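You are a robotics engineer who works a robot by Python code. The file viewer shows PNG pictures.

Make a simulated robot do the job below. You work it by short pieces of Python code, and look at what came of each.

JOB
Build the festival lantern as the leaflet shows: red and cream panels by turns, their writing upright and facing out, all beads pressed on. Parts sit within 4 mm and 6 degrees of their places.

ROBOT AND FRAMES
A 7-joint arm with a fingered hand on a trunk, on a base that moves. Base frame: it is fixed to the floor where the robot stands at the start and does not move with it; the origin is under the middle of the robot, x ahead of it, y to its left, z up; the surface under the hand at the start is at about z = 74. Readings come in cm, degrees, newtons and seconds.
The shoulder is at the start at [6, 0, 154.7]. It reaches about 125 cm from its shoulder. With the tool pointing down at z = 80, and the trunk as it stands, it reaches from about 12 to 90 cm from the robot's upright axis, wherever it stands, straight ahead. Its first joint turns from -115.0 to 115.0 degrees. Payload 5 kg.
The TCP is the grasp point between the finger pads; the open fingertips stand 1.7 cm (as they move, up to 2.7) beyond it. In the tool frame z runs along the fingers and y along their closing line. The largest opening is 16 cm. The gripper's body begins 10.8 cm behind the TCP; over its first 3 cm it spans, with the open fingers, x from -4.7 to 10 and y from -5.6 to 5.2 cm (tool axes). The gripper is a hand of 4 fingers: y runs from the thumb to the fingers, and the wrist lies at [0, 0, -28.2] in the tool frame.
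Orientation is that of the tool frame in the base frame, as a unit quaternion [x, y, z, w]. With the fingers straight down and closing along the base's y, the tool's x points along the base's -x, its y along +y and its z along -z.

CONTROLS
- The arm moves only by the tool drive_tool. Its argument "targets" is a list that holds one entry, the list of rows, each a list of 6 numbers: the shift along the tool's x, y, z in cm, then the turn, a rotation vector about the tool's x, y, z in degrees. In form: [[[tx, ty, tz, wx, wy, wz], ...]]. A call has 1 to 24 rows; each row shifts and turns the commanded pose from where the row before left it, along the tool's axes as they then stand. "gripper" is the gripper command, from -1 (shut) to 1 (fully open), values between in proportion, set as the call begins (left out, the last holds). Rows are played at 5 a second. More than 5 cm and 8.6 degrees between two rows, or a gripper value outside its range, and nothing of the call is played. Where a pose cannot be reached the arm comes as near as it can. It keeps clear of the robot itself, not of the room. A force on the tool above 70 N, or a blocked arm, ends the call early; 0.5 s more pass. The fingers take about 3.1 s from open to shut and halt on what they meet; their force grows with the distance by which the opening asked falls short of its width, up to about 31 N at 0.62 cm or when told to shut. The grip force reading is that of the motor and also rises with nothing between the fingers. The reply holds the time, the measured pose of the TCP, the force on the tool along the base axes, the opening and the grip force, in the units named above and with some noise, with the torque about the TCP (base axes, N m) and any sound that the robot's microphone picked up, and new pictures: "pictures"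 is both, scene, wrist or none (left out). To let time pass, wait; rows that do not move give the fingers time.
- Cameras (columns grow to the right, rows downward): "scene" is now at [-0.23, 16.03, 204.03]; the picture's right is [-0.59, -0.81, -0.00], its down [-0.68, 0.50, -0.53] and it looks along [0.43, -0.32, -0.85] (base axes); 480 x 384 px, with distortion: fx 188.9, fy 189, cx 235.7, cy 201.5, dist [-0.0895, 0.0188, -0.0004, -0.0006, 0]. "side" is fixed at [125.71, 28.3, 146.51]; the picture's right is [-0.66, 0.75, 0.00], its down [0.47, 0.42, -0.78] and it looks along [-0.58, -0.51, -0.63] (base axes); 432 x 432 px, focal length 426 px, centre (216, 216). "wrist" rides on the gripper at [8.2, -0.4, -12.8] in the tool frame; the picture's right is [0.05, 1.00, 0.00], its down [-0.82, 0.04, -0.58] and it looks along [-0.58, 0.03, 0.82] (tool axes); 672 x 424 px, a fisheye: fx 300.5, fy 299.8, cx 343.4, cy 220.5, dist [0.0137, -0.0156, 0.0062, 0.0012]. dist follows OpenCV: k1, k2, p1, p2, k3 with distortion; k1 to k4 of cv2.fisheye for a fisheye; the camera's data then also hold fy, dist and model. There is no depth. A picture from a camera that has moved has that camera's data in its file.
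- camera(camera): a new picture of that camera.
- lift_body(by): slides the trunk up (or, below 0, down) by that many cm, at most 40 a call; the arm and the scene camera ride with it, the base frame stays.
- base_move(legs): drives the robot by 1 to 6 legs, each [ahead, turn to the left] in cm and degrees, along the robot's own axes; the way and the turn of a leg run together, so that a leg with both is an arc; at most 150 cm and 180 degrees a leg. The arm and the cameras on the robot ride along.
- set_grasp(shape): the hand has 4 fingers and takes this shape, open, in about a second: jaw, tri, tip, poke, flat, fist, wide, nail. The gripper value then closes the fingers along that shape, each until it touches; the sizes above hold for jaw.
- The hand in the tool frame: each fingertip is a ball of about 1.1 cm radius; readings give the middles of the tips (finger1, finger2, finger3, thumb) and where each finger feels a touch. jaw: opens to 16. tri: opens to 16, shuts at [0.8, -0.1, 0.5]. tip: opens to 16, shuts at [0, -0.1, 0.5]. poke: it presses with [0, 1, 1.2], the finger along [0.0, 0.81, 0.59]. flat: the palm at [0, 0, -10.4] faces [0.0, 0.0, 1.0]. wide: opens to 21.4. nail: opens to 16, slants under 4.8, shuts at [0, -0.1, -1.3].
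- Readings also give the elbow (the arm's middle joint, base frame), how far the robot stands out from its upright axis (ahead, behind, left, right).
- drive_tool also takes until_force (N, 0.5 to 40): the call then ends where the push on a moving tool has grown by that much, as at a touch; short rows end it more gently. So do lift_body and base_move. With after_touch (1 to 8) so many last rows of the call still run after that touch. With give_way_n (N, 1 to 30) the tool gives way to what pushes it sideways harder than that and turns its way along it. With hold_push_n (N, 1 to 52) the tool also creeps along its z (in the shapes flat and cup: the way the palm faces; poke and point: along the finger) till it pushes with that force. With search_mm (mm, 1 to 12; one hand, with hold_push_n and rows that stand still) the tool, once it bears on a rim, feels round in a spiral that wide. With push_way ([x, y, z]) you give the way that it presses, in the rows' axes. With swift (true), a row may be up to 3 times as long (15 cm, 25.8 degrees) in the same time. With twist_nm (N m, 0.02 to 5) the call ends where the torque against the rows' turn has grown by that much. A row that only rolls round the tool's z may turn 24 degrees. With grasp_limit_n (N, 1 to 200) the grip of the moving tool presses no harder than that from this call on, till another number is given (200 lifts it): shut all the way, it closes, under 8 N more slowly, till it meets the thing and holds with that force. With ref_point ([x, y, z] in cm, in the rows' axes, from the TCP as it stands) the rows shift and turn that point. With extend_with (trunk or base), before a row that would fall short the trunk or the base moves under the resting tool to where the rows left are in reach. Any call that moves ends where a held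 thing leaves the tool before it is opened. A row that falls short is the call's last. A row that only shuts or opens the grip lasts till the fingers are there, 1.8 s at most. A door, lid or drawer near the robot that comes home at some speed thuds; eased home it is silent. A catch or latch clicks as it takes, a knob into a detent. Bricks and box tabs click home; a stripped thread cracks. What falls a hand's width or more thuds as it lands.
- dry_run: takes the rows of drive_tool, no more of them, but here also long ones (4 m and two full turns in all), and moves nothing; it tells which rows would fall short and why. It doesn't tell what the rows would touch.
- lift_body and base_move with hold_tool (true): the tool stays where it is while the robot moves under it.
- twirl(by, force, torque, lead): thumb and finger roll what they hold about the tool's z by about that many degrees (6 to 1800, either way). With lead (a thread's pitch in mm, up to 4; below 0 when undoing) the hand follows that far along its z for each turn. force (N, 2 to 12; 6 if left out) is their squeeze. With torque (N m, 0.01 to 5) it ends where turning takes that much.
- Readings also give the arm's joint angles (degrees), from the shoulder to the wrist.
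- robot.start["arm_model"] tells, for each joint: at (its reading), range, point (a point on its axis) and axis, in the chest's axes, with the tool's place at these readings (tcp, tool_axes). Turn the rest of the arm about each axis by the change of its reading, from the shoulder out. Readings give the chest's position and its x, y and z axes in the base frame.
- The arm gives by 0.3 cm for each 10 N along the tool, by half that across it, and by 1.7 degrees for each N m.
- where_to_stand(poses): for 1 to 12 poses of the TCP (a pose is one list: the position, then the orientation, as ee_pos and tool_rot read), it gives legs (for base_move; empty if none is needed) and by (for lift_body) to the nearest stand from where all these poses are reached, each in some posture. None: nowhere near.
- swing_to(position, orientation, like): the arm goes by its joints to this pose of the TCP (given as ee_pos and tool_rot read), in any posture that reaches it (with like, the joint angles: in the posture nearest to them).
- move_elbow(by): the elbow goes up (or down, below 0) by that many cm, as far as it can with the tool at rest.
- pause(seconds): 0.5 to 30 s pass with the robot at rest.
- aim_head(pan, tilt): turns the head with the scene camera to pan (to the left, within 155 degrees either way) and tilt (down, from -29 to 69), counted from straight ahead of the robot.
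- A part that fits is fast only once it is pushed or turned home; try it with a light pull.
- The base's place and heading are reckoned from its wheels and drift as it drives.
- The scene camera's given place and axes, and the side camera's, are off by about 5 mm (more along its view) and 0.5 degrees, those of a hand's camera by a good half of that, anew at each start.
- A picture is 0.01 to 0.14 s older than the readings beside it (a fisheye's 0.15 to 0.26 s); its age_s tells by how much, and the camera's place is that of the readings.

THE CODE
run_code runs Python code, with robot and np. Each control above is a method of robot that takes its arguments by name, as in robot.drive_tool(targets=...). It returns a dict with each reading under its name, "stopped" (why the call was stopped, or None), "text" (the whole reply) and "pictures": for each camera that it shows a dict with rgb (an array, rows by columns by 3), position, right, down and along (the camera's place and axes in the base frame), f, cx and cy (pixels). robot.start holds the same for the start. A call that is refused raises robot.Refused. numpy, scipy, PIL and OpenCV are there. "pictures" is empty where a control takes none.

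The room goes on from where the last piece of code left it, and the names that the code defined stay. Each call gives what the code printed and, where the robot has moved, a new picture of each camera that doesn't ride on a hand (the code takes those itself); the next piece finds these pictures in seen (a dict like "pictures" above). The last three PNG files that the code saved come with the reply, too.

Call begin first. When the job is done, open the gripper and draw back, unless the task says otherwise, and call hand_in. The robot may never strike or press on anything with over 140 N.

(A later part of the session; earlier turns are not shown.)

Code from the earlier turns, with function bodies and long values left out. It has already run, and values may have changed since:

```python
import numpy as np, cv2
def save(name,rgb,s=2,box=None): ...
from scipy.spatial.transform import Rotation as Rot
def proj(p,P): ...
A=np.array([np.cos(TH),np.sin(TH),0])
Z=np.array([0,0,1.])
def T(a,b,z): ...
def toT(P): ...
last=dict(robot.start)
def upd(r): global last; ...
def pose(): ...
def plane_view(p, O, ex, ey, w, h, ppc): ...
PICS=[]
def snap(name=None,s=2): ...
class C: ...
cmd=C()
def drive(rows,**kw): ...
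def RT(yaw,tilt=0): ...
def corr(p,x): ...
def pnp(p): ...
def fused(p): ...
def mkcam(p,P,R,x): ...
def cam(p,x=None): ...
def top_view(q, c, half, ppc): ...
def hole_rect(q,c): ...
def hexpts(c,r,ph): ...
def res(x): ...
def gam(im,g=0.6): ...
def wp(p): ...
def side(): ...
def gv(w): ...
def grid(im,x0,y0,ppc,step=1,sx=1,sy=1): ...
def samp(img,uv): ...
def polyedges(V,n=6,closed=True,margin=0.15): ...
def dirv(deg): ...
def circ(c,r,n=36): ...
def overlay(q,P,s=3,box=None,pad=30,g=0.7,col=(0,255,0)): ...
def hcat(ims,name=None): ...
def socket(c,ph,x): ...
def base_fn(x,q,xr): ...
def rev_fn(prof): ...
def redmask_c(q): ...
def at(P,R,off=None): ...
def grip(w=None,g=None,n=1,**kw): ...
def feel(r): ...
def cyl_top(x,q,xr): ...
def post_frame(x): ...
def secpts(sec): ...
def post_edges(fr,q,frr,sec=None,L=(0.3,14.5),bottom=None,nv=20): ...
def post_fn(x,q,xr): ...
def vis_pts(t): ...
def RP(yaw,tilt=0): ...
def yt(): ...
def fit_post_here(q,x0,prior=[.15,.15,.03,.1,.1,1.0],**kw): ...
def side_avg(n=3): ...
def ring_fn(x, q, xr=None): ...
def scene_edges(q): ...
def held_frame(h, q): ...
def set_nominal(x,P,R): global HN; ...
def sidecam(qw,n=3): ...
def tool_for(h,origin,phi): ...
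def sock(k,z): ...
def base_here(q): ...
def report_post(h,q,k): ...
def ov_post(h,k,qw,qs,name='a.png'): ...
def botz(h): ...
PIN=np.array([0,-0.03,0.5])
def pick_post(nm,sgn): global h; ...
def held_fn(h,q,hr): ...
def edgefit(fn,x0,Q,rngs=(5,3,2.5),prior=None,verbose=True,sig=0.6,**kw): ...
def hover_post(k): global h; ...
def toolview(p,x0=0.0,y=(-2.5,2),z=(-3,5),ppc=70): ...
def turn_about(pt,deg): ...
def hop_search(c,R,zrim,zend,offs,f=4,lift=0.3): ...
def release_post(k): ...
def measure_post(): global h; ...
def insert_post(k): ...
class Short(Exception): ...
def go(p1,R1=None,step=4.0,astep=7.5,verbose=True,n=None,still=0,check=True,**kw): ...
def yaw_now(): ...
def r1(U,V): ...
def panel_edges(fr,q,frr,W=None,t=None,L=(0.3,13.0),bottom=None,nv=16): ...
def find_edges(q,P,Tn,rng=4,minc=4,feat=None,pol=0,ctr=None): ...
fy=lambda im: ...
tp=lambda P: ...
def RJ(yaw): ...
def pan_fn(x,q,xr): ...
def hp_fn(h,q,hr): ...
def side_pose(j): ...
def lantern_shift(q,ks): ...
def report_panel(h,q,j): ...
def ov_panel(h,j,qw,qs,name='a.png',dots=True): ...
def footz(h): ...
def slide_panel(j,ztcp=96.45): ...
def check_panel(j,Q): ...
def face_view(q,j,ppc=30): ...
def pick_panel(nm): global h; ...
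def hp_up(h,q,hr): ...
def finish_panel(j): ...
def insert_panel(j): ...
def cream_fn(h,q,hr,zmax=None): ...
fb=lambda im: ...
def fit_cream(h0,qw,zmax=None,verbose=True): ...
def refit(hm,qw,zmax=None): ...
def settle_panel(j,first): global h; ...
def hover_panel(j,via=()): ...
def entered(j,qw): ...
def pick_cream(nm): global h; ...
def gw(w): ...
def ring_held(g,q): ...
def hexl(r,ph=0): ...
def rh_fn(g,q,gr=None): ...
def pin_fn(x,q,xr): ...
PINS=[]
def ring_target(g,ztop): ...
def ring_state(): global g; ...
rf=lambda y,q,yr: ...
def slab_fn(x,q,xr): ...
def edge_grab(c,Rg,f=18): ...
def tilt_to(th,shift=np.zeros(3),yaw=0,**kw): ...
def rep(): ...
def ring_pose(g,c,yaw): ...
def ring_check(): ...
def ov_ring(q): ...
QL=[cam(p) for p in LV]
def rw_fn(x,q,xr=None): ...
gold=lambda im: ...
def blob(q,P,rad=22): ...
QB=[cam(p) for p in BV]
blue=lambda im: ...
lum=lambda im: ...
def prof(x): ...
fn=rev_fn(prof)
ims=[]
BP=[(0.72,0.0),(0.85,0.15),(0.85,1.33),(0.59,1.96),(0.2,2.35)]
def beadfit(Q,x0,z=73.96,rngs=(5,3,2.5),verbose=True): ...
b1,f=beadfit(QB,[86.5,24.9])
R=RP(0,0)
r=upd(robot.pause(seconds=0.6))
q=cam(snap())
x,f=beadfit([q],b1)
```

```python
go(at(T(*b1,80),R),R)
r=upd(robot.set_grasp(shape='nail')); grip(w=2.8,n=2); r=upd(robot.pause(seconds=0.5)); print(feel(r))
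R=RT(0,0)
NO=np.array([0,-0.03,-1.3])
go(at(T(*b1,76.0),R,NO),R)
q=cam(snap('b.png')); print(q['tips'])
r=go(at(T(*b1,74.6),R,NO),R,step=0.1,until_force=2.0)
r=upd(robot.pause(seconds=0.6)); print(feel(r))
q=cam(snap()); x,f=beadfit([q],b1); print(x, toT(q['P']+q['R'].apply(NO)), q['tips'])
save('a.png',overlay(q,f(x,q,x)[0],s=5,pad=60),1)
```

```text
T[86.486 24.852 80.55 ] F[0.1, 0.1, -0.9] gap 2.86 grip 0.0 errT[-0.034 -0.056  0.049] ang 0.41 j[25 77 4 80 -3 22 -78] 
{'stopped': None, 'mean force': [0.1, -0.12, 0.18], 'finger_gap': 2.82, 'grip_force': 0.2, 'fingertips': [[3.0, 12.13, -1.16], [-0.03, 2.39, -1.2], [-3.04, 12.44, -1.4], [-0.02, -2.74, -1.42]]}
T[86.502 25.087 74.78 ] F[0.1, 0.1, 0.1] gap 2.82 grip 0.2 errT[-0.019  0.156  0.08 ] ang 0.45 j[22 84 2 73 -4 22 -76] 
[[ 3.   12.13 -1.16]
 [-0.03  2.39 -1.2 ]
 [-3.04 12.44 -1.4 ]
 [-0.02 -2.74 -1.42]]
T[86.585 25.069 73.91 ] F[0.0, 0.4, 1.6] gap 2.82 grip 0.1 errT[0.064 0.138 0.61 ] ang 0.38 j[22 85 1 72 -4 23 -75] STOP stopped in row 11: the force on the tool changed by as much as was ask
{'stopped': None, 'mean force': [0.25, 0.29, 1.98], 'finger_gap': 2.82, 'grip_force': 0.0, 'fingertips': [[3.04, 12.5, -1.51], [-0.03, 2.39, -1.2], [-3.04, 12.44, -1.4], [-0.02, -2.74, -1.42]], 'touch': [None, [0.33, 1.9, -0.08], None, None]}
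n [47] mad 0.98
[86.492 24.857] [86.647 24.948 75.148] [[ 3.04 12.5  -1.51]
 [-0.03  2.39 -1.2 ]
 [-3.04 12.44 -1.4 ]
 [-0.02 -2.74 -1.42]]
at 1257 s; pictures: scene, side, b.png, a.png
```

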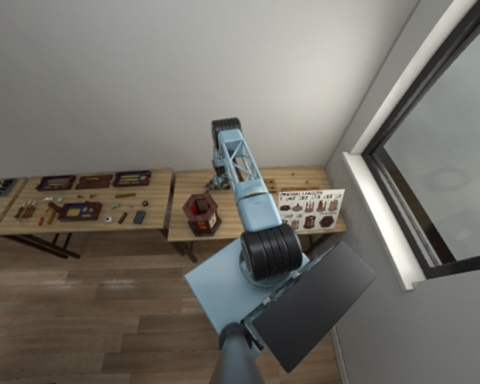

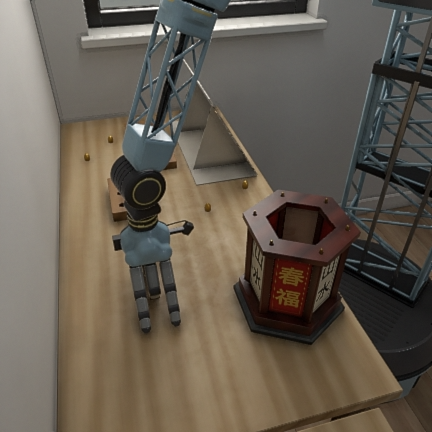

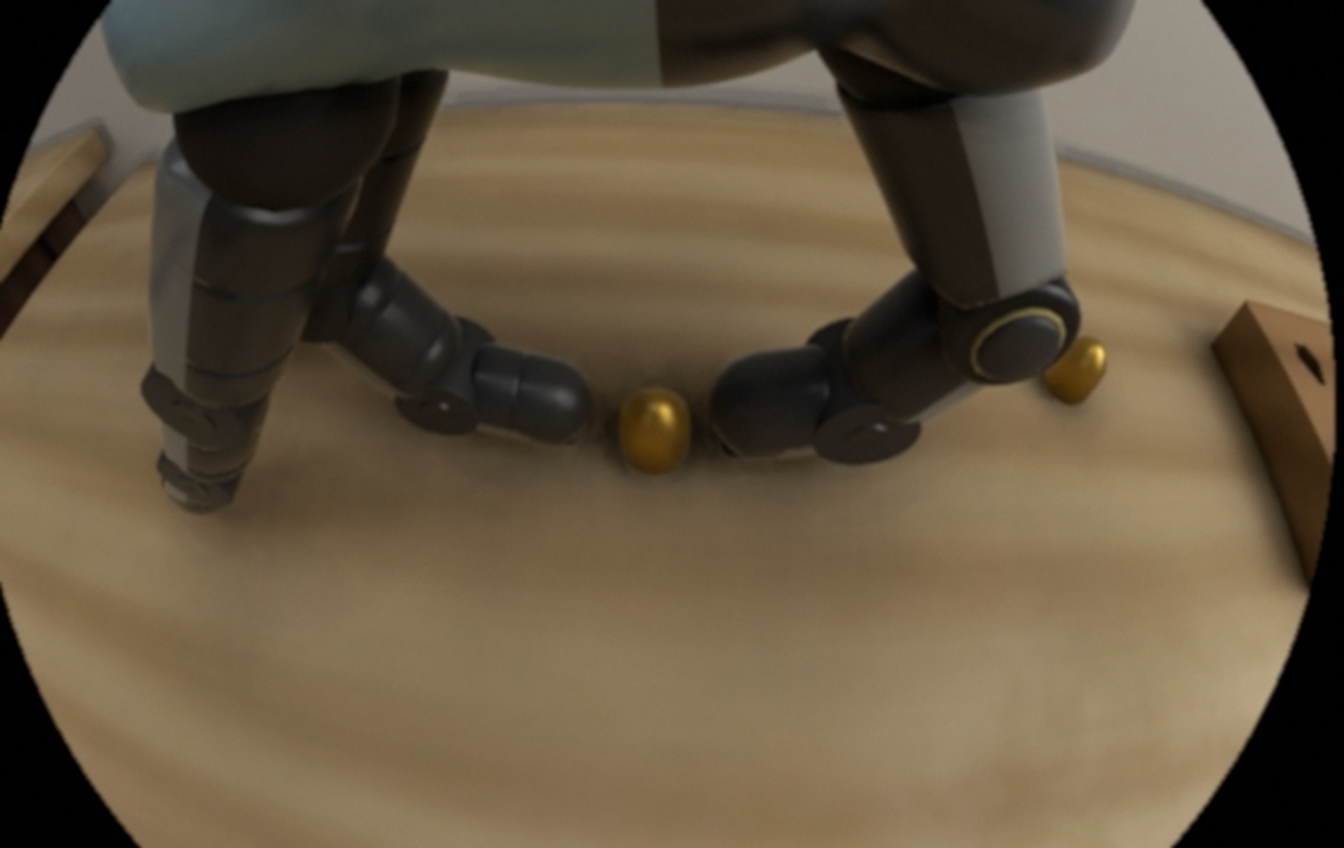

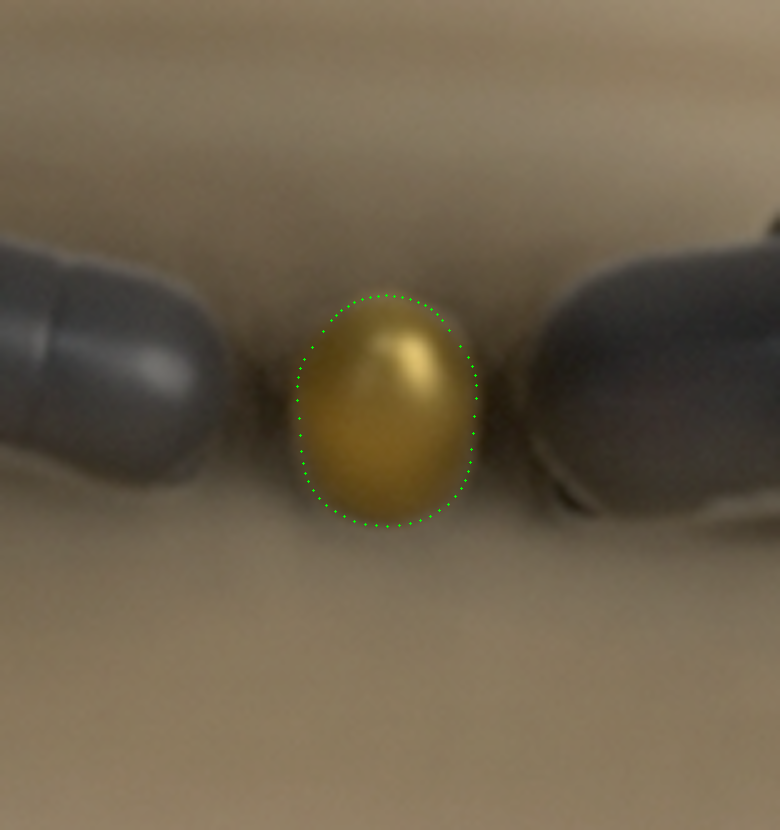

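```python
def ball_fn(side):
    def fn(x,q,xr):
        c=q['P']+q['R'].apply(x[:3]); d=c-q['position']; L=np.linalg.norm(d); d/=L
        ey=q['R'].apply([0,-side,0]); ey=ey-d*(ey@d); ey/=np.linalg.norm(ey); e2=np.cross(d,ey)
        if e2@q['R'].apply([-1,0,0])<0: e2=-e2
        t=np.radians(np.linspace(-25,75,26))[:,None]
        P=c+x[3]*(np.cos(t)*ey+np.sin(t)*e2); Tn=-np.sin(t)*ey+np.cos(t)*e2
        return P,Tn,np.ones(len(P),bool)
    return fn
qq=cam(PICS[-2])
for q_ in (qq,q):
    xf=edgefit(ball_fn(1),[0,2.39,-1.2,0.98],[q_],rngs=(4,3),prior=[1,1,.01,.02],minc=2); xt=edgefit(ball_fn(-1),[0,-2.7,-1.4,1.19],[q_],rngs=(4,3),prior=[1,1,.01,.02],minc=2)
    xb,f=beadfit([q_],b1); print(xf.round(2),xt.round(2), 'bead in tool',q_['R'].inv().apply(T(*xb,75.2)-q_['P']).round(2),'b1',q_['R'].inv().apply(T(*b1,75.2)-q_['P']).round(2))
P=np.vstack([ball_fn(1)(xf,q,xf)[0],ball_fn(-1)(xt,q,xt)[0],f(xb,q,xb)[0],q['P']+q['R'].apply(np.linspace(xf[:3],xt[:3],30)),[T(*xb,75.2)]])
save('a.png',overlay(q,P,s=6,pad=20),1)
```

```text
n [23] mad 0.17
n [26] mad 0.18
n [52] mad 1.01
[ 0.06  2.4  -1.2   0.98] [ 0.03 -2.63 -1.4   1.19] bead in tool [ 0.07 -0.13 -0.44] b1 [ 0.11 -0.17 -0.44]
n [26] mad 0.33
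n [23] mad 0.11
n [47] mad 0.98
[ 0.07  2.38 -1.2   0.98] [ 0.04 -2.65 -1.4   1.19] bead in tool [ 0.15 -0.12 -1.35] b1 [ 0.13 -0.08 -1.35]
at 1257 s; pictures: a.png
```

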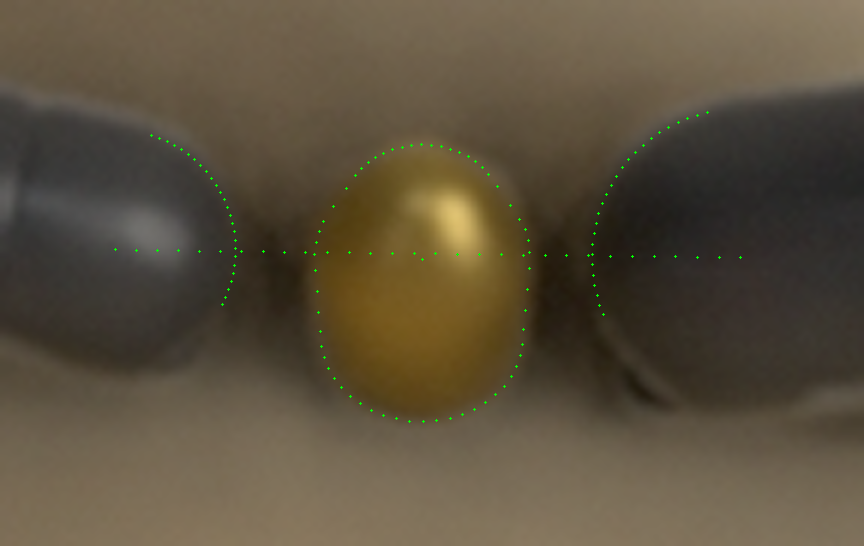

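```python
drive([[0.07,-0.06,-0.04,0,0,0]])
r=grip(g=-1,n=3,grasp_limit_n=6); r=upd(robot.pause(seconds=1.0)); print(feel(r))
q0=cam(snap())
go(cmd.p+Z*2.4,step=0.8)
q1=cam(snap()); print(feel(last))
def inhand_fn(x,q,xr,_c={}):
    return None
BX=(300,175,390,255)
def crop(q,s=6): return overlay(q,np.array([q['P']+q['R'].apply([0,0,-30])]),s=s,box=(290,165,400,260))
hcat([crop(q0),crop(q1)],'a.png')
```

```text
{'stopped': None, 'mean force': [1.52, 2.45, 6.86], 'finger_gap': 1.43, 'grip_force': 5.9, 'fingertips': [[2.95, 11.17, -0.55], [-0.07, 1.56, -1.18], [-2.97, 11.07, -0.41], [0.05, -2.18, -1.35]], 'touch': [[2.97, 11.0, 0.41], [0.03, 0.87, -1.25], [-3.02, 11.09, 0.48], [0.07, -0.98, -1.36]]}
T[86.483 24.968 76.22 ] F[-0.4, -0.1, -0.7] gap 1.43 grip 6.8 errT[ 0.014  0.023 -0.106] ang 0.38 j[22 82 1 75 -4 22 -75] 
{'stopped': None, 'mean force': [-0.04, -0.11, -0.19], 'finger_gap': 1.43, 'grip_force': 5.4, 'fingertips': [[3.01, 9.41, 0.54], [-0.07, 1.56, -1.18], [-3.01, 9.55, 0.54], [0.05, -2.18, -1.35]], 'touch': [None, [0.0, 0.83, -1.28], None, [0.04, -0.99, -1.4]]}
at 1263 s; pictures: scene, side, a.png
```

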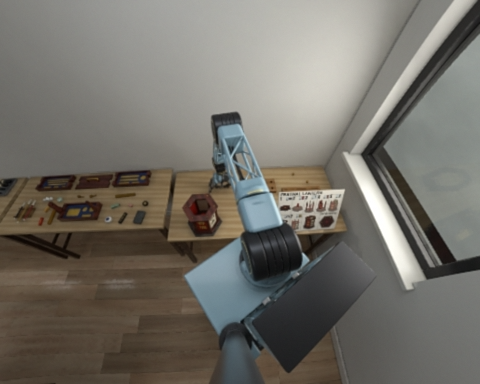

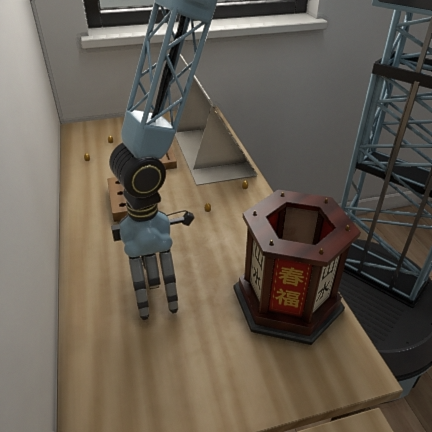

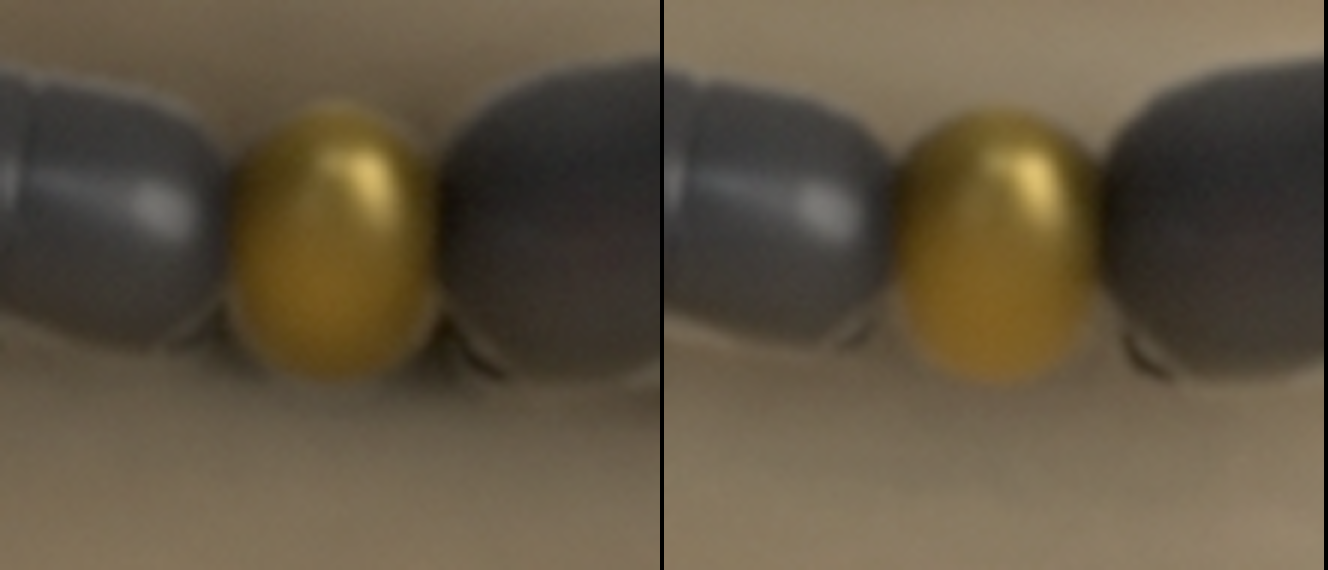

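```python
from scipy.spatial import ConvexHull
def hand_pts(y,q,nseg=48):
    # y: x,y,z of pinch-level axis point (1.22 above the bottom) in tool frame; tilt about tool x, y (deg)
    Rb=Rot.from_rotvec(np.radians([y[3],y[4],0])); t=np.linspace(0,2*np.pi,nseg,endpoint=False)
    L=np.vstack([np.c_[r_*np.cos(t),r_*np.sin(t),np.full(nseg,1.22-h)] for r_,h in BP])
    return q['P']+q['R'].apply(y[:3]+Rb.apply(L))
def hull_fn(ptsf,visf=None,ds=0.15):
    cache={}
    def fn(x,q,xr):
        key=(id(q),tuple(xr))
        if key not in cache:
            P=ptsf(xr,q); d=P-q['position']; ax=d.mean(0);ax/=np.linalg.norm(ax); e1=np.cross(ax,[.3,.2,1]);e1/=np.linalg.norm(e1);e2=np.cross(ax,e1)
            hv=ConvexHull(np.c_[d@e1,d@e2]/(d@ax)[:,None]).vertices
            I=[];J=[];W=[]
            for i,j in zip(hv,np.roll(hv,-1)):
                n=max(1,int(np.linalg.norm(P[i]-P[j])/ds))
                for t in (np.arange(n)+.5)/n: I.append(i);J.append(j);W.append(t)
            cache[key]=(np.array(I),np.array(J),np.array(W)[:,None])
        I,J,W=cache[key]; P=ptsf(x,q); Tn=P[J]-P[I]; P=P[I]*(1-W)+P[J]*W
        return P,Tn/np.linalg.norm(Tn,axis=1)[:,None],np.ones(len(I),bool) if visf is None else visf(P,q)
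    return fn
def handfit(Q,x0=(0.06,-0.15,-1.33,0,0),verbose=True):
    f=hull_fn(hand_pts); x=edgefit(f,x0,Q,rngs=(4,3,2.5),prior=[.3,.3,.03,6,6],feat=gold,pol=-1,minc=3,verbose=verbose)
    bot=x[:3]+Rot.from_rotvec(np.radians([x[3],x[4],0])).apply([0,0,1.22])
    if verbose: print('inhand',x.round(2),'bottom',bot.round(2))
    return x,bot,f
for q_ in (q,q0,q1): xh,bot,fh=handfit([q_])
go(T(*b1,104),RT(0,0),step=3)
q2=cam(snap()); xh,bot,fh=handfit([q2])
go(T(*PINS[1],103),RT(-1,0),step=3)
q3=cam(snap('b.png')); xh,bot,fh=handfit([q3]); print(feel(last))
save('a.png',overlay(q3,np.vstack([fh(xh,q3,xh)[0],T(*PINS[1],95.95),T(*PINS[1],96.85)]),s=6,pad=25),1)
```

```text
n [70] mad 0.32
inhand [ 0.17 -0.09 -1.32  0.35 -5.32] bottom [ 0.05 -0.1  -0.11]
n [67] mad 0.38
inhand [ 0.02 -0.12 -1.33  0.82 -4.86] bottom [-0.08 -0.14 -0.11]
n [67] mad 0.54
inhand [ 0.01 -0.11 -1.33  0.61 -3.61] bottom [-0.07 -0.12 -0.11]
T[ 86.552  24.953 103.97 ] F[-0.3, -0.5, -1.1] gap 1.43 grip 6.3 errT[ 0.031  0.052 -0.03 ] ang 0.25 j[23 54 3 93 -4 33 -75] 
n [63] mad 0.26
inhand [-0.02 -0.12 -1.33 -0.28 -2.2 ] bottom [-0.06 -0.12 -0.11]
Traceback (most recent call last):
  File "code111", line 30, in <module>
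    go(T(*PINS[1],103),RT(-1,0),step=3)
       ~^^^^^^^^^^^^^^
TypeError: T() takes 3 positional arguments but 4 were given
at 1265 s; pictures: scene, side
```

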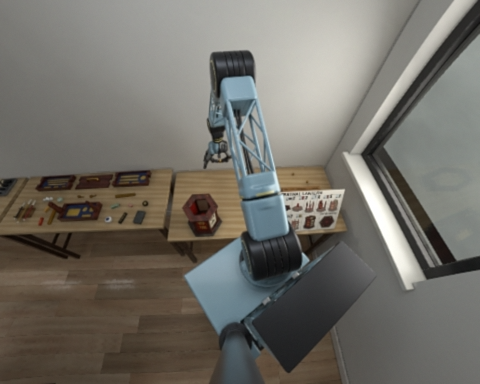

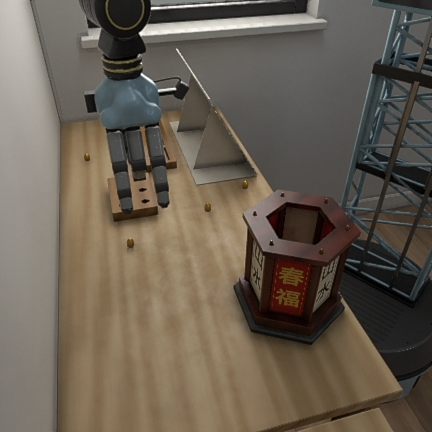

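```python
PN=np.array([p_[:2] for p_ in PINS]); print(PN)
QT=QB[1:]+[cam(PICS[i]) for i in range(len(PICS)-8,len(PICS)-3)][1:]
print([toT(q_['P']).round(1) for q_ in QT])
# common profile with a separate offset for each picture
def calprof(feat,pol):
    n=len(QT); idx={id(q_):i for i,q_ in enumerate(QT)}
    def pts(y,q_):
        i=idx[id(q_)]; c=b1+y[7+2*i:9+2*i]
        return np.vstack([circ(T(c[0],c[1],73.96+h),r_,48)[0] for r_,h in [(y[0],0),(y[1],0.15),(y[1],y[2]),(y[3],y[4]),(y[5],y[6])]])
    f=hull_fn(pts); y=edgefit(f,np.r_[0.72,0.85,1.33,0.59,1.96,0.2,2.35,np.zeros(2*n)],QT,rngs=(4,3,2.5),prior=np.r_[.2,.2,.3,.2,.05,.1,.3,np.full(2*n,0.05)],feat=feat,pol=pol,minc=3)
    print(y[:7].round(3),y[7:].round(2)); return y,f
y,f=calprof(gold,-1)
hcat([overlay(q_,f(y,q_,y)[0],s=6,pad=6) for q_ in QT],'a.png')
BPg=[(y[0],0),(y[1],0.15),(y[1],y[2]),(y[3],y[4]),(y[5],y[6])]
BP=BPg
for q_ in (q,q0,q1,q2): xh,bot,fh=handfit([q_])
```

```text
[[66.458 41.913]
 [59.133 46.223]
 [51.787 42.061]
 [51.689 33.61 ]
 [59.014 29.315]
 [66.387 33.44 ]]
[array([85. , 24.5, 80.1]), array([86. , 26. , 78.9]), array([86.5, 24.9, 79.9]), array([86.5, 25. , 79.1]), array([86.5, 24.9, 76. ]), array([86.6, 25.1, 74.8]), array([86.7, 25. , 73.8])]
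n [80, 72, 72, 72, 72, 72, 72] mad 0.22
[0.676 0.812 1.428 0.523 1.965 0.198 2.292] [ 0.02  0.01 -0.05 -0.01  0.01  0.02  0.07 -0.   -0.03  0.05  0.05  0.05 -0.02 -0.02]
n [72] mad 0.19
inhand [ 0.14 -0.1  -1.33  0.64  0.19] bottom [ 0.15 -0.11 -0.11]
n [72] mad 0.22
inhand [-0.01 -0.11 -1.33 -0.45  0.94] bottom [ 0.01 -0.1  -0.11]
n [70] mad 0.28
inhand [-0.02 -0.11 -1.33  0.31  2.02] bottom [ 0.02 -0.11 -0.11]
n [66] mad 0.20
inhand [-0.04 -0.11 -1.33  0.34  3.82] bottom [ 0.04 -0.11 -0.12]
at 1265 s; pictures: a.png
```

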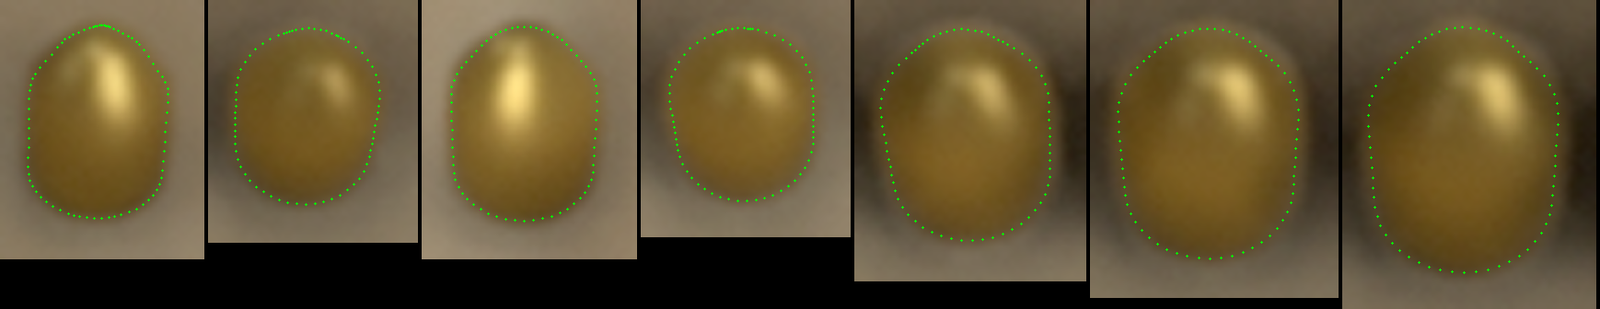

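```python
BO=np.array([0.02,-0.11,-0.11])
R=RT(-1,0)
go(at(T(*PN[1],103),R,BO),R,step=3)
q3=cam(snap('b.png')); xh,bot,fh=handfit([q3]); print(feel(last))
go(at(T(*PN[1],99.3),R,BO),R,step=2)
q4=cam(snap()); xh,bot,fh=handfit([q4])
hcat([overlay(q_,np.vstack([fh(xh,q_,xh)[0],T(*PN[1],95.95),T(*PN[1],96.85)]),s=7,pad=20) for q_ in (q3,q4)],'a.png')
```

```text
T[ 59.1   46.33 102.77] F[0.2, 0.7, -0.2] gap 1.43 grip 5.9 errT[-0.055 -0.002 -0.12 ] ang 0.32 j[-8 46 -1 118 1 16 -50] 
n [67] mad 0.28
inhand [-0.02 -0.1  -1.33  0.79  3.05] bottom [ 0.04 -0.11 -0.11]
{'stopped': None, 'mean force': [0.16, 0.17, 0.03], 'finger_gap': 1.43, 'grip_force': 5.7, 'fingertips': [[3.01, 9.41, 0.54], [-0.07, 1.56, -1.18], [-3.01, 9.55, 0.54], [0.05, -2.18, -1.35]], 'touch': [None, [-0.04, 0.83, -1.34], None, [0.02, -1.03, -1.41]]}
T[59.041 46.329 99.08 ] F[0.2, 0.0, -0.1] gap 1.43 grip 6.3 errT[-0.114 -0.004 -0.11 ] ang 0.29 j[-8 51 -0 116 1 13 -50] 
n [68] mad 0.26
inhand [-0.03 -0.09 -1.33  1.56  3.2 ] bottom [ 0.04 -0.12 -0.11]
at 1270 s; pictures: scene, side, b.png, a.png
```

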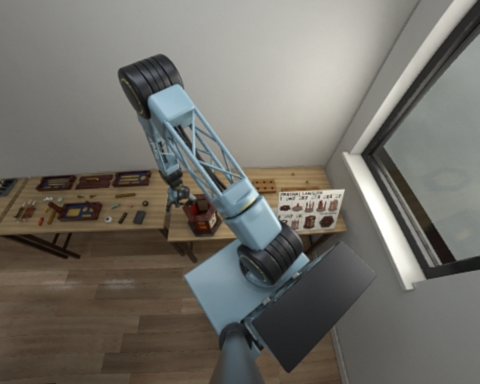

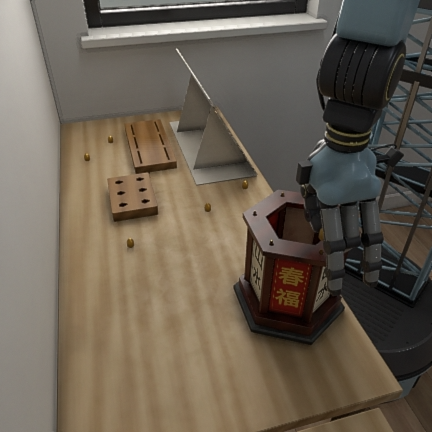

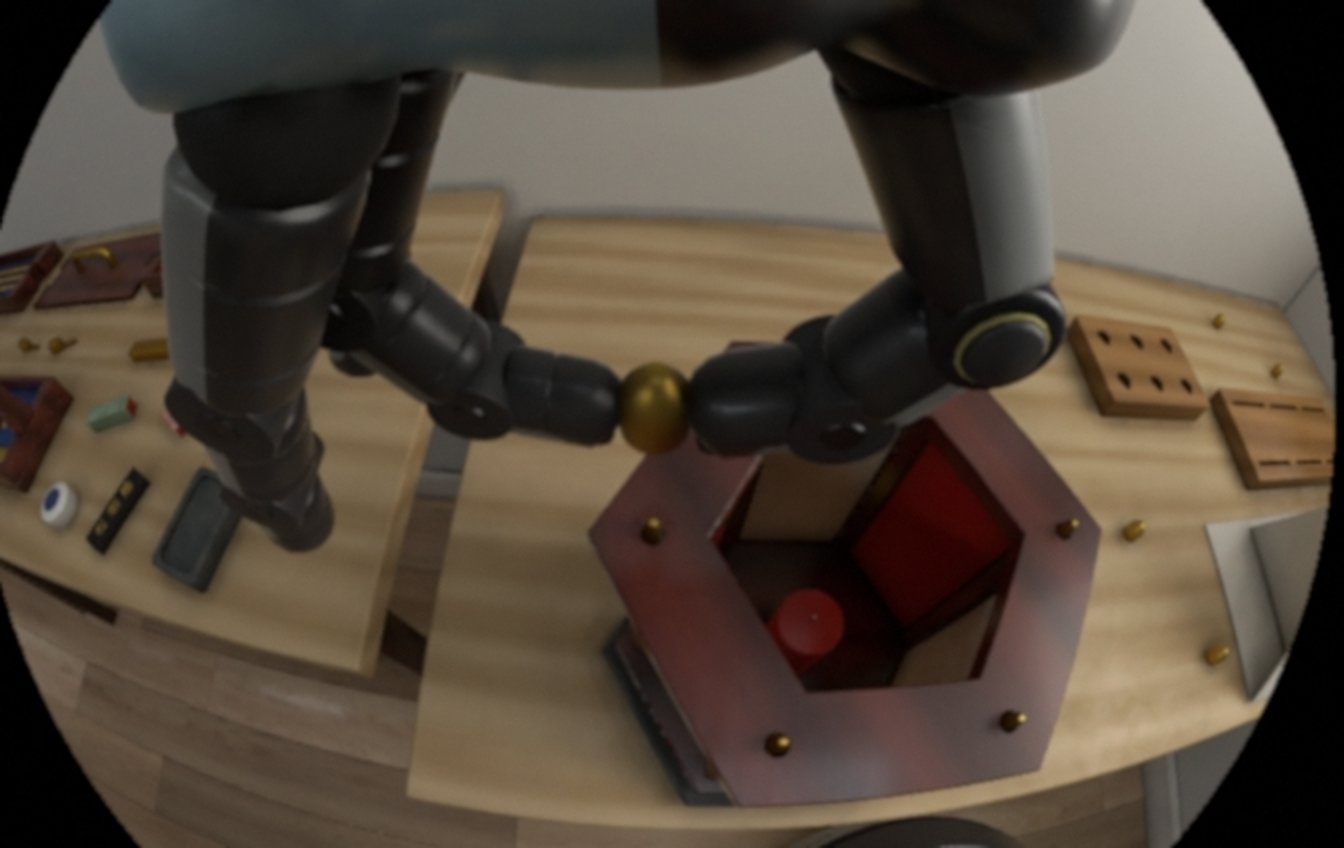

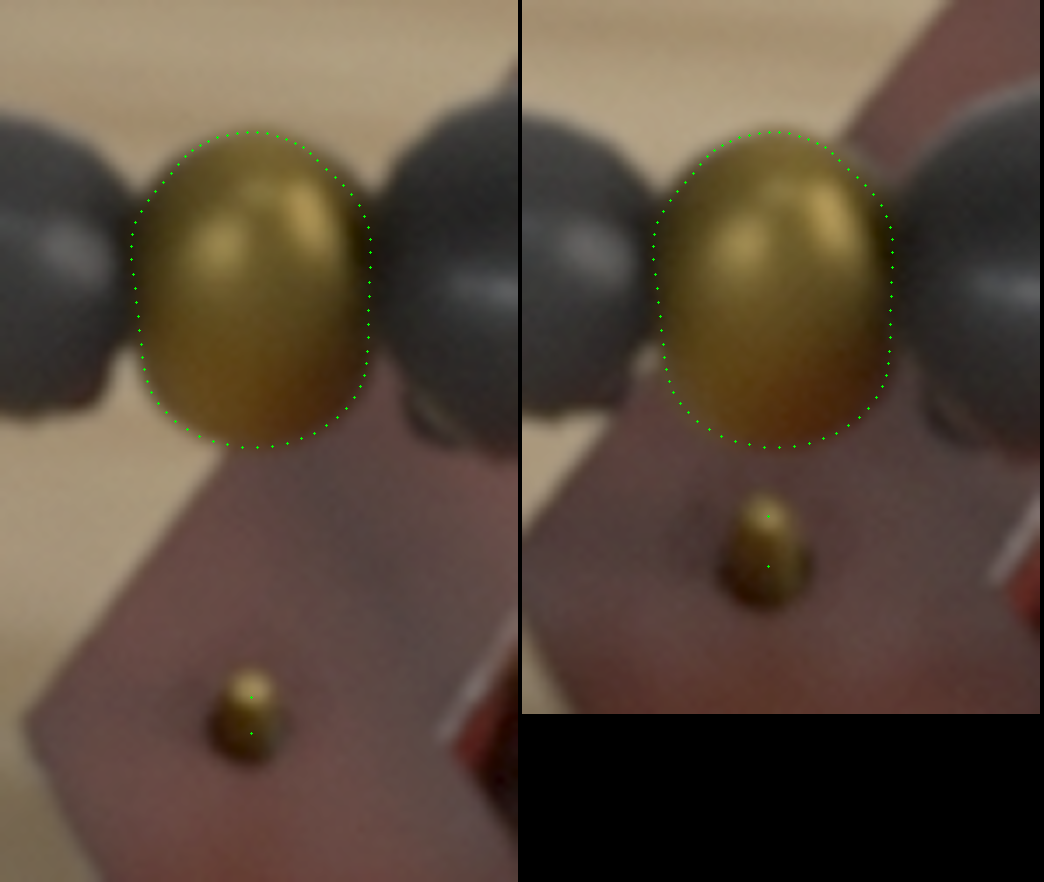

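```python
gb=lambda im:im[...,1]-1.1*im[...,2]
PP=[(0.28,95.95),(0.28,96.55),(0.13,96.95)]
def pin_pts(y,q_): 
    dz=y[2] if len(y)>2 else 0
    return np.vstack([circ(T(y[0],y[1],h+dz),r_,24)[0] for r_,h in PP])
def pinfit(Q,x0,verbose=True):
    f=hull_fn(pin_pts,ds=0.1); x=edgefit(f,x0,Q,rngs=(3.5,2.5,2.5),feat=gb,pol=-1,minc=2,verbose=verbose); return x,f
ims=[]
for k in range(6):
    Q=[q_ for q_ in QL+[q3,q4]]
    def pts(y,q_): return np.vstack([circ(T(y[0],y[1],h),r_,24)[0] for r_,h in [(0.28,95.95),(0.28,96.55),(0.13,y[2])]])
    Qv=[]
    for q_ in Q:
        uv=proj(q_,T(*PN[k],96.5))[0].astype(int)
        if 8<uv[0]<664 and 8<uv[1]<416 and gb(q_['rgb'][uv[1]-1:uv[1]+2,uv[0]-1:uv[0]+2].astype(float)).mean()>8: Qv.append(q_)
    x,f=pinfit(Qv,[*PN[k],0],verbose=False); print(k,len(Qv),x.round(3),(x[:2]-PN[k]).round(2))
    if k==1: ims=[overlay(q_,f(x,q_,x)[0],s=10,pad=8) for q_ in Qv]
hcat(ims,'a.png')
for q_ in (q3,q4):
    x,f=pinfit([q_],PN[1]); print(x, 'pin - bead',(toT(T(*x,0)-q_['P']-q_['R'].apply(handfit([q_],verbose=False)[1])))[:2])
```

```text
0 4 [66.424 41.867 -0.058] [-0.03 -0.05]
1 5 [59.131 46.242  0.002] [-0.    0.02]
2 5 [51.738 42.09  -0.103] [-0.05  0.03]
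3 5 [51.645 33.619 -0.089] [-0.04  0.01]
4 5 [58.926 29.262 -0.061] [-0.09 -0.05]
5 4 [66.361 33.343 -0.145] [-0.03 -0.1 ]
n [39] mad 0.30
[59.216 46.23 ] pin - bead [0.133 0.036]
n [37] mad 0.31
[59.101 46.233] pin - bead [-0.019  0.082]
at 1270 s; pictures: a.png
```

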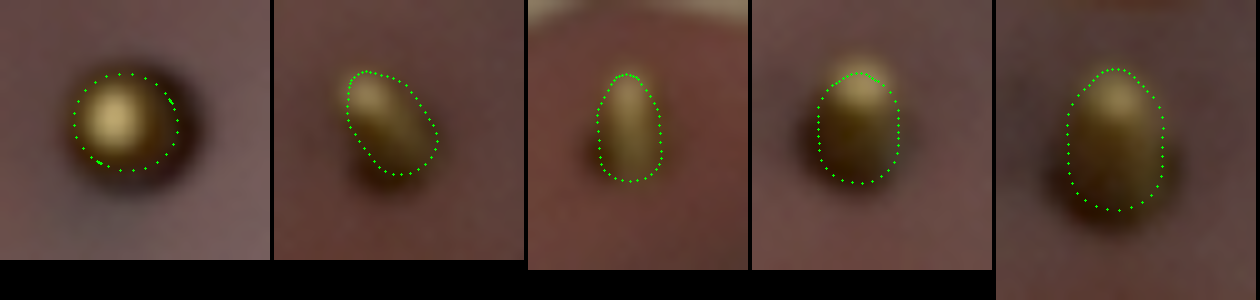

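```python
def bz(): 
    p_,R_=pose(); return toT(p_+R_.apply(BO))
go(cmd.p+T(0.02,0.06,-2.0),step=1)
r=go(cmd.p*[1,1,0]+Z*95.4,step=0.1,until_force=3)
print(bz(), r['text'][:200])
q5=cam(snap()); print(feel(last)); xh,bot,fh=handfit([q5]); print(toT(q5['P']+q5['R'].apply(bot)))
save('a.png',overlay(q5,np.vstack([fh(xh,q5,xh)[0]]),s=6,pad=40),1)
```

```text
T[59.126 46.252 97.13 ] F[-0.2, 0.1, 0.1] gap 1.43 grip 6.7 errT[-0.006 -0.139 -0.018] ang 0.29 j[-8 53 -0 115 1 12 -50] 
T[59.184 46.254 95.78 ] F[-0.8, 0.8, 1.8] gap 1.43 grip 5.8 errT[ 0.054 -0.098  0.38 ] ang 0.29 j[-8 54 -0 114 1 11 -50] STOP stopped in row 17: the force on the tool changed by as much as was ask
[59.162 46.144 95.89 ] t: 1275.0
ee_pos: [74.78, 7.08, 95.78]
tool_rot: [0.287, 0.958, -0.001, 0.001]
wrist_force: [-0.8, 0.8, 1.8]
wrist_torque: [0.01, 0.01, -0.01]
finger_gap: 1.43
grip_force: 5.8
shape: nail
fingertips: 
{'stopped': None, 'mean force': [-0.36, 0.15, 0.77], 'finger_gap': 1.43, 'grip_force': 6.1, 'fingertips': [[3.01, 9.41, 0.54], [-0.07, 1.56, -1.18], [-3.01, 9.55, 0.54], [-0.01, -1.99, -1.65]], 'touch': [None, [-0.12, 0.89, -1.11], None, [0.14, -0.98, -1.34]]}
n [51] mad 0.24
inhand [-0.04 -0.08 -1.33 -0.72 -0.08] bottom [-0.05 -0.07 -0.11]
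[59.325 46.157 95.845]
at 1276 s; pictures: scene, side, a.png
```

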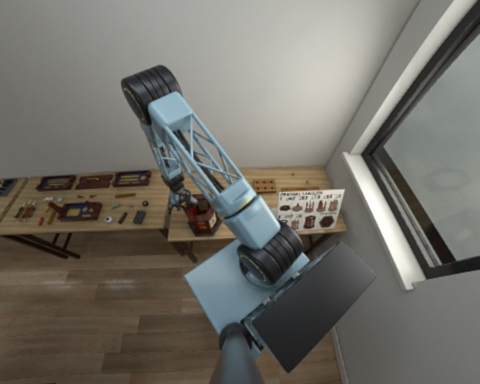

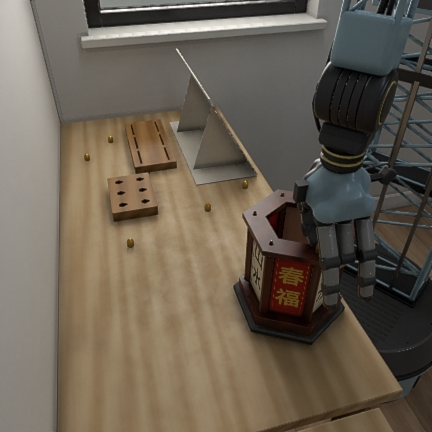

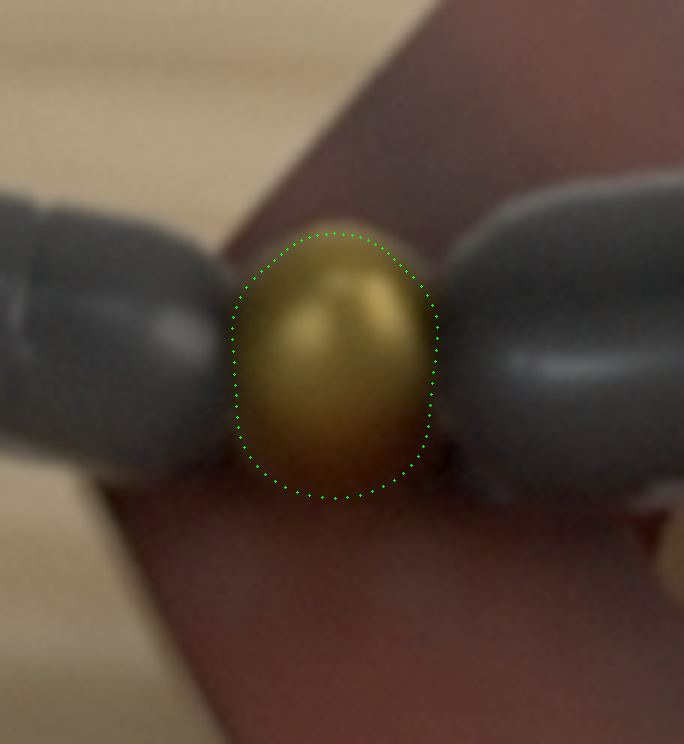

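```python
def trace(dz,n,**kw):
    out=[]
    for i in range(n):
        r=drive([[0,0,dz,0,0,0],[0]*6,[0]*6,[0]*6],**kw)
        tips=np.array(r['fingertips']); extra={k:v for k,v in r.items() if 'sound' in k or 'heard' in k or 'micro' in k}
        print(f"z {r['ee_pos'][2]:.2f} cmd {cmd.p[2]:.2f} F {r.get('mean force')} gap {r['finger_gap']} grip {r['grip_force']} f2 {tips[1]} th {tips[3]}",r['stopped'] or '',extra or '')
        if r['stopped']: break
    return r
r=trace(-0.1,4)
q6=cam(snap()); xh,bot,fh=handfit([q6]); print(toT(q6['P']+q6['R'].apply(bot)))
hcat([crop(q4,4),crop(q5,4),crop(q6,4)],'a.png')
```

```text
z 95.85 cmd 95.86 F [0.44, 0.19, -0.07] gap 1.42 grip 6.6 f2 [-0.07  1.56 -1.18] th [-0.01 -1.99 -1.65]  
z 95.89 cmd 95.93 F [-0.24, 0.16, 0.32] gap 1.42 grip 6.4 f2 [-0.07  1.56 -1.18] th [-0.01 -1.99 -1.65]  
z 96.18 cmd 96.07 F [0.31, 0.46, -0.24] gap 1.42 grip 5.8 f2 [-0.07  1.56 -1.18] th [-0.01 -1.99 -1.65]  
z 96.24 cmd 96.19 F [0.31, 0.15, -0.01] gap 1.42 grip 5.9 f2 [-0.07  1.56 -1.18] th [-0.01 -1.99 -1.65]  
n [57] mad 0.30
inhand [-0.02 -0.08 -1.33 -0.44  1.14] bottom [-0.   -0.07 -0.11]
[59.216 46.231 96.269]
at 1280 s; pictures: scene, side, a.png
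```

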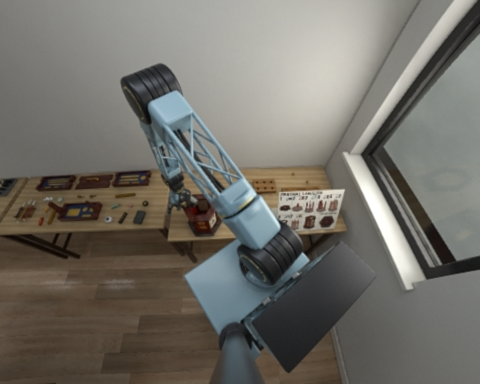

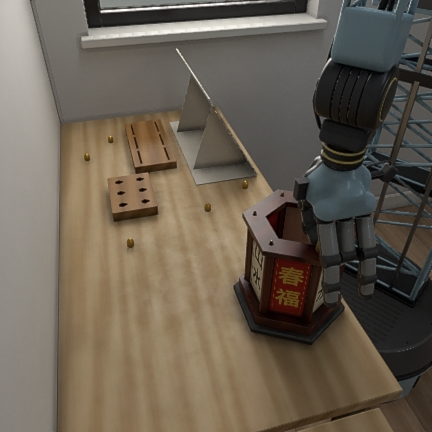

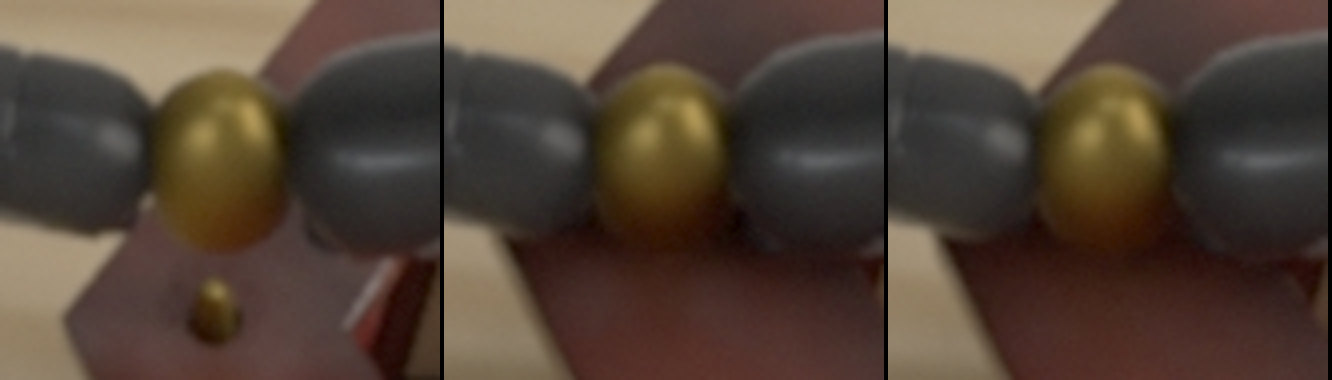

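```python
go(cmd.p-Z*0.35,step=0.12)
grip(w=3.0,n=2); print(feel(last))
go(cmd.p+Z*4,step=1)
go(T(*PN[1],100.5)-A*1.0,RT(-1,28))
qa=cam(snap('b.png'))
S0=side_avg(6)
def topfit(Q,k,verbose=True,free=False):
    # bead on pin k: height of its bottom
    def pts(y,q_): return np.vstack([circ(T(y[0],y[1],y[2]+h),r_,48)[0] for r_,h in BP])
    f=hull_fn(pts); x=edgefit(f,[*PN[k],95.95],Q,rngs=(4,3,2.5),prior=[.05,.05,1] if not free else [1,1,1],feat=gb,pol=-1,minc=2,verbose=verbose); return x,f
x,f=topfit([qa],1); print(x)
save('a.png',overlay(qa,f(x,qa,x)[0],s=8,pad=25),1)
print(type(S0))
```

```text
T[59.107 46.264 95.92 ] F[0.3, 0.5, 0.5] gap 1.42 grip 5.7 errT[-0.075 -0.03   0.081] ang 0.29 j[-8 54 -0 115 1 11 -50] 
{'stopped': None, 'mean force': [0.0, -0.02, 1.13], 'finger_gap': 3.02, 'grip_force': 0.0, 'fingertips': [[3.09, 12.01, -1.05], [-0.05, 2.42, -1.3], [-3.06, 11.97, -1.16], [0.05, -2.53, -1.43]]}
T[59.02  46.362 99.88 ] F[0.2, 0.8, -0.5] gap 2.83 grip 0.0 errT[-0.148  0.074  0.026] ang 0.29 j[-8 50 -0 116 0 14 -49] 
T[ 58.163  46.218 100.49 ] F[1.1, -1.0, -0.1] gap 2.83 grip 0.1 errT[ 0.029 -0.005 -0.01 ] ang 0.44 j[-42 55 -26 129 15 -14 -42] 
n [70] mad 0.32
[59.134 46.161 95.916]
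<class 'dict'>
at 1286 s; pictures: scene, side, b.png, a.png
```

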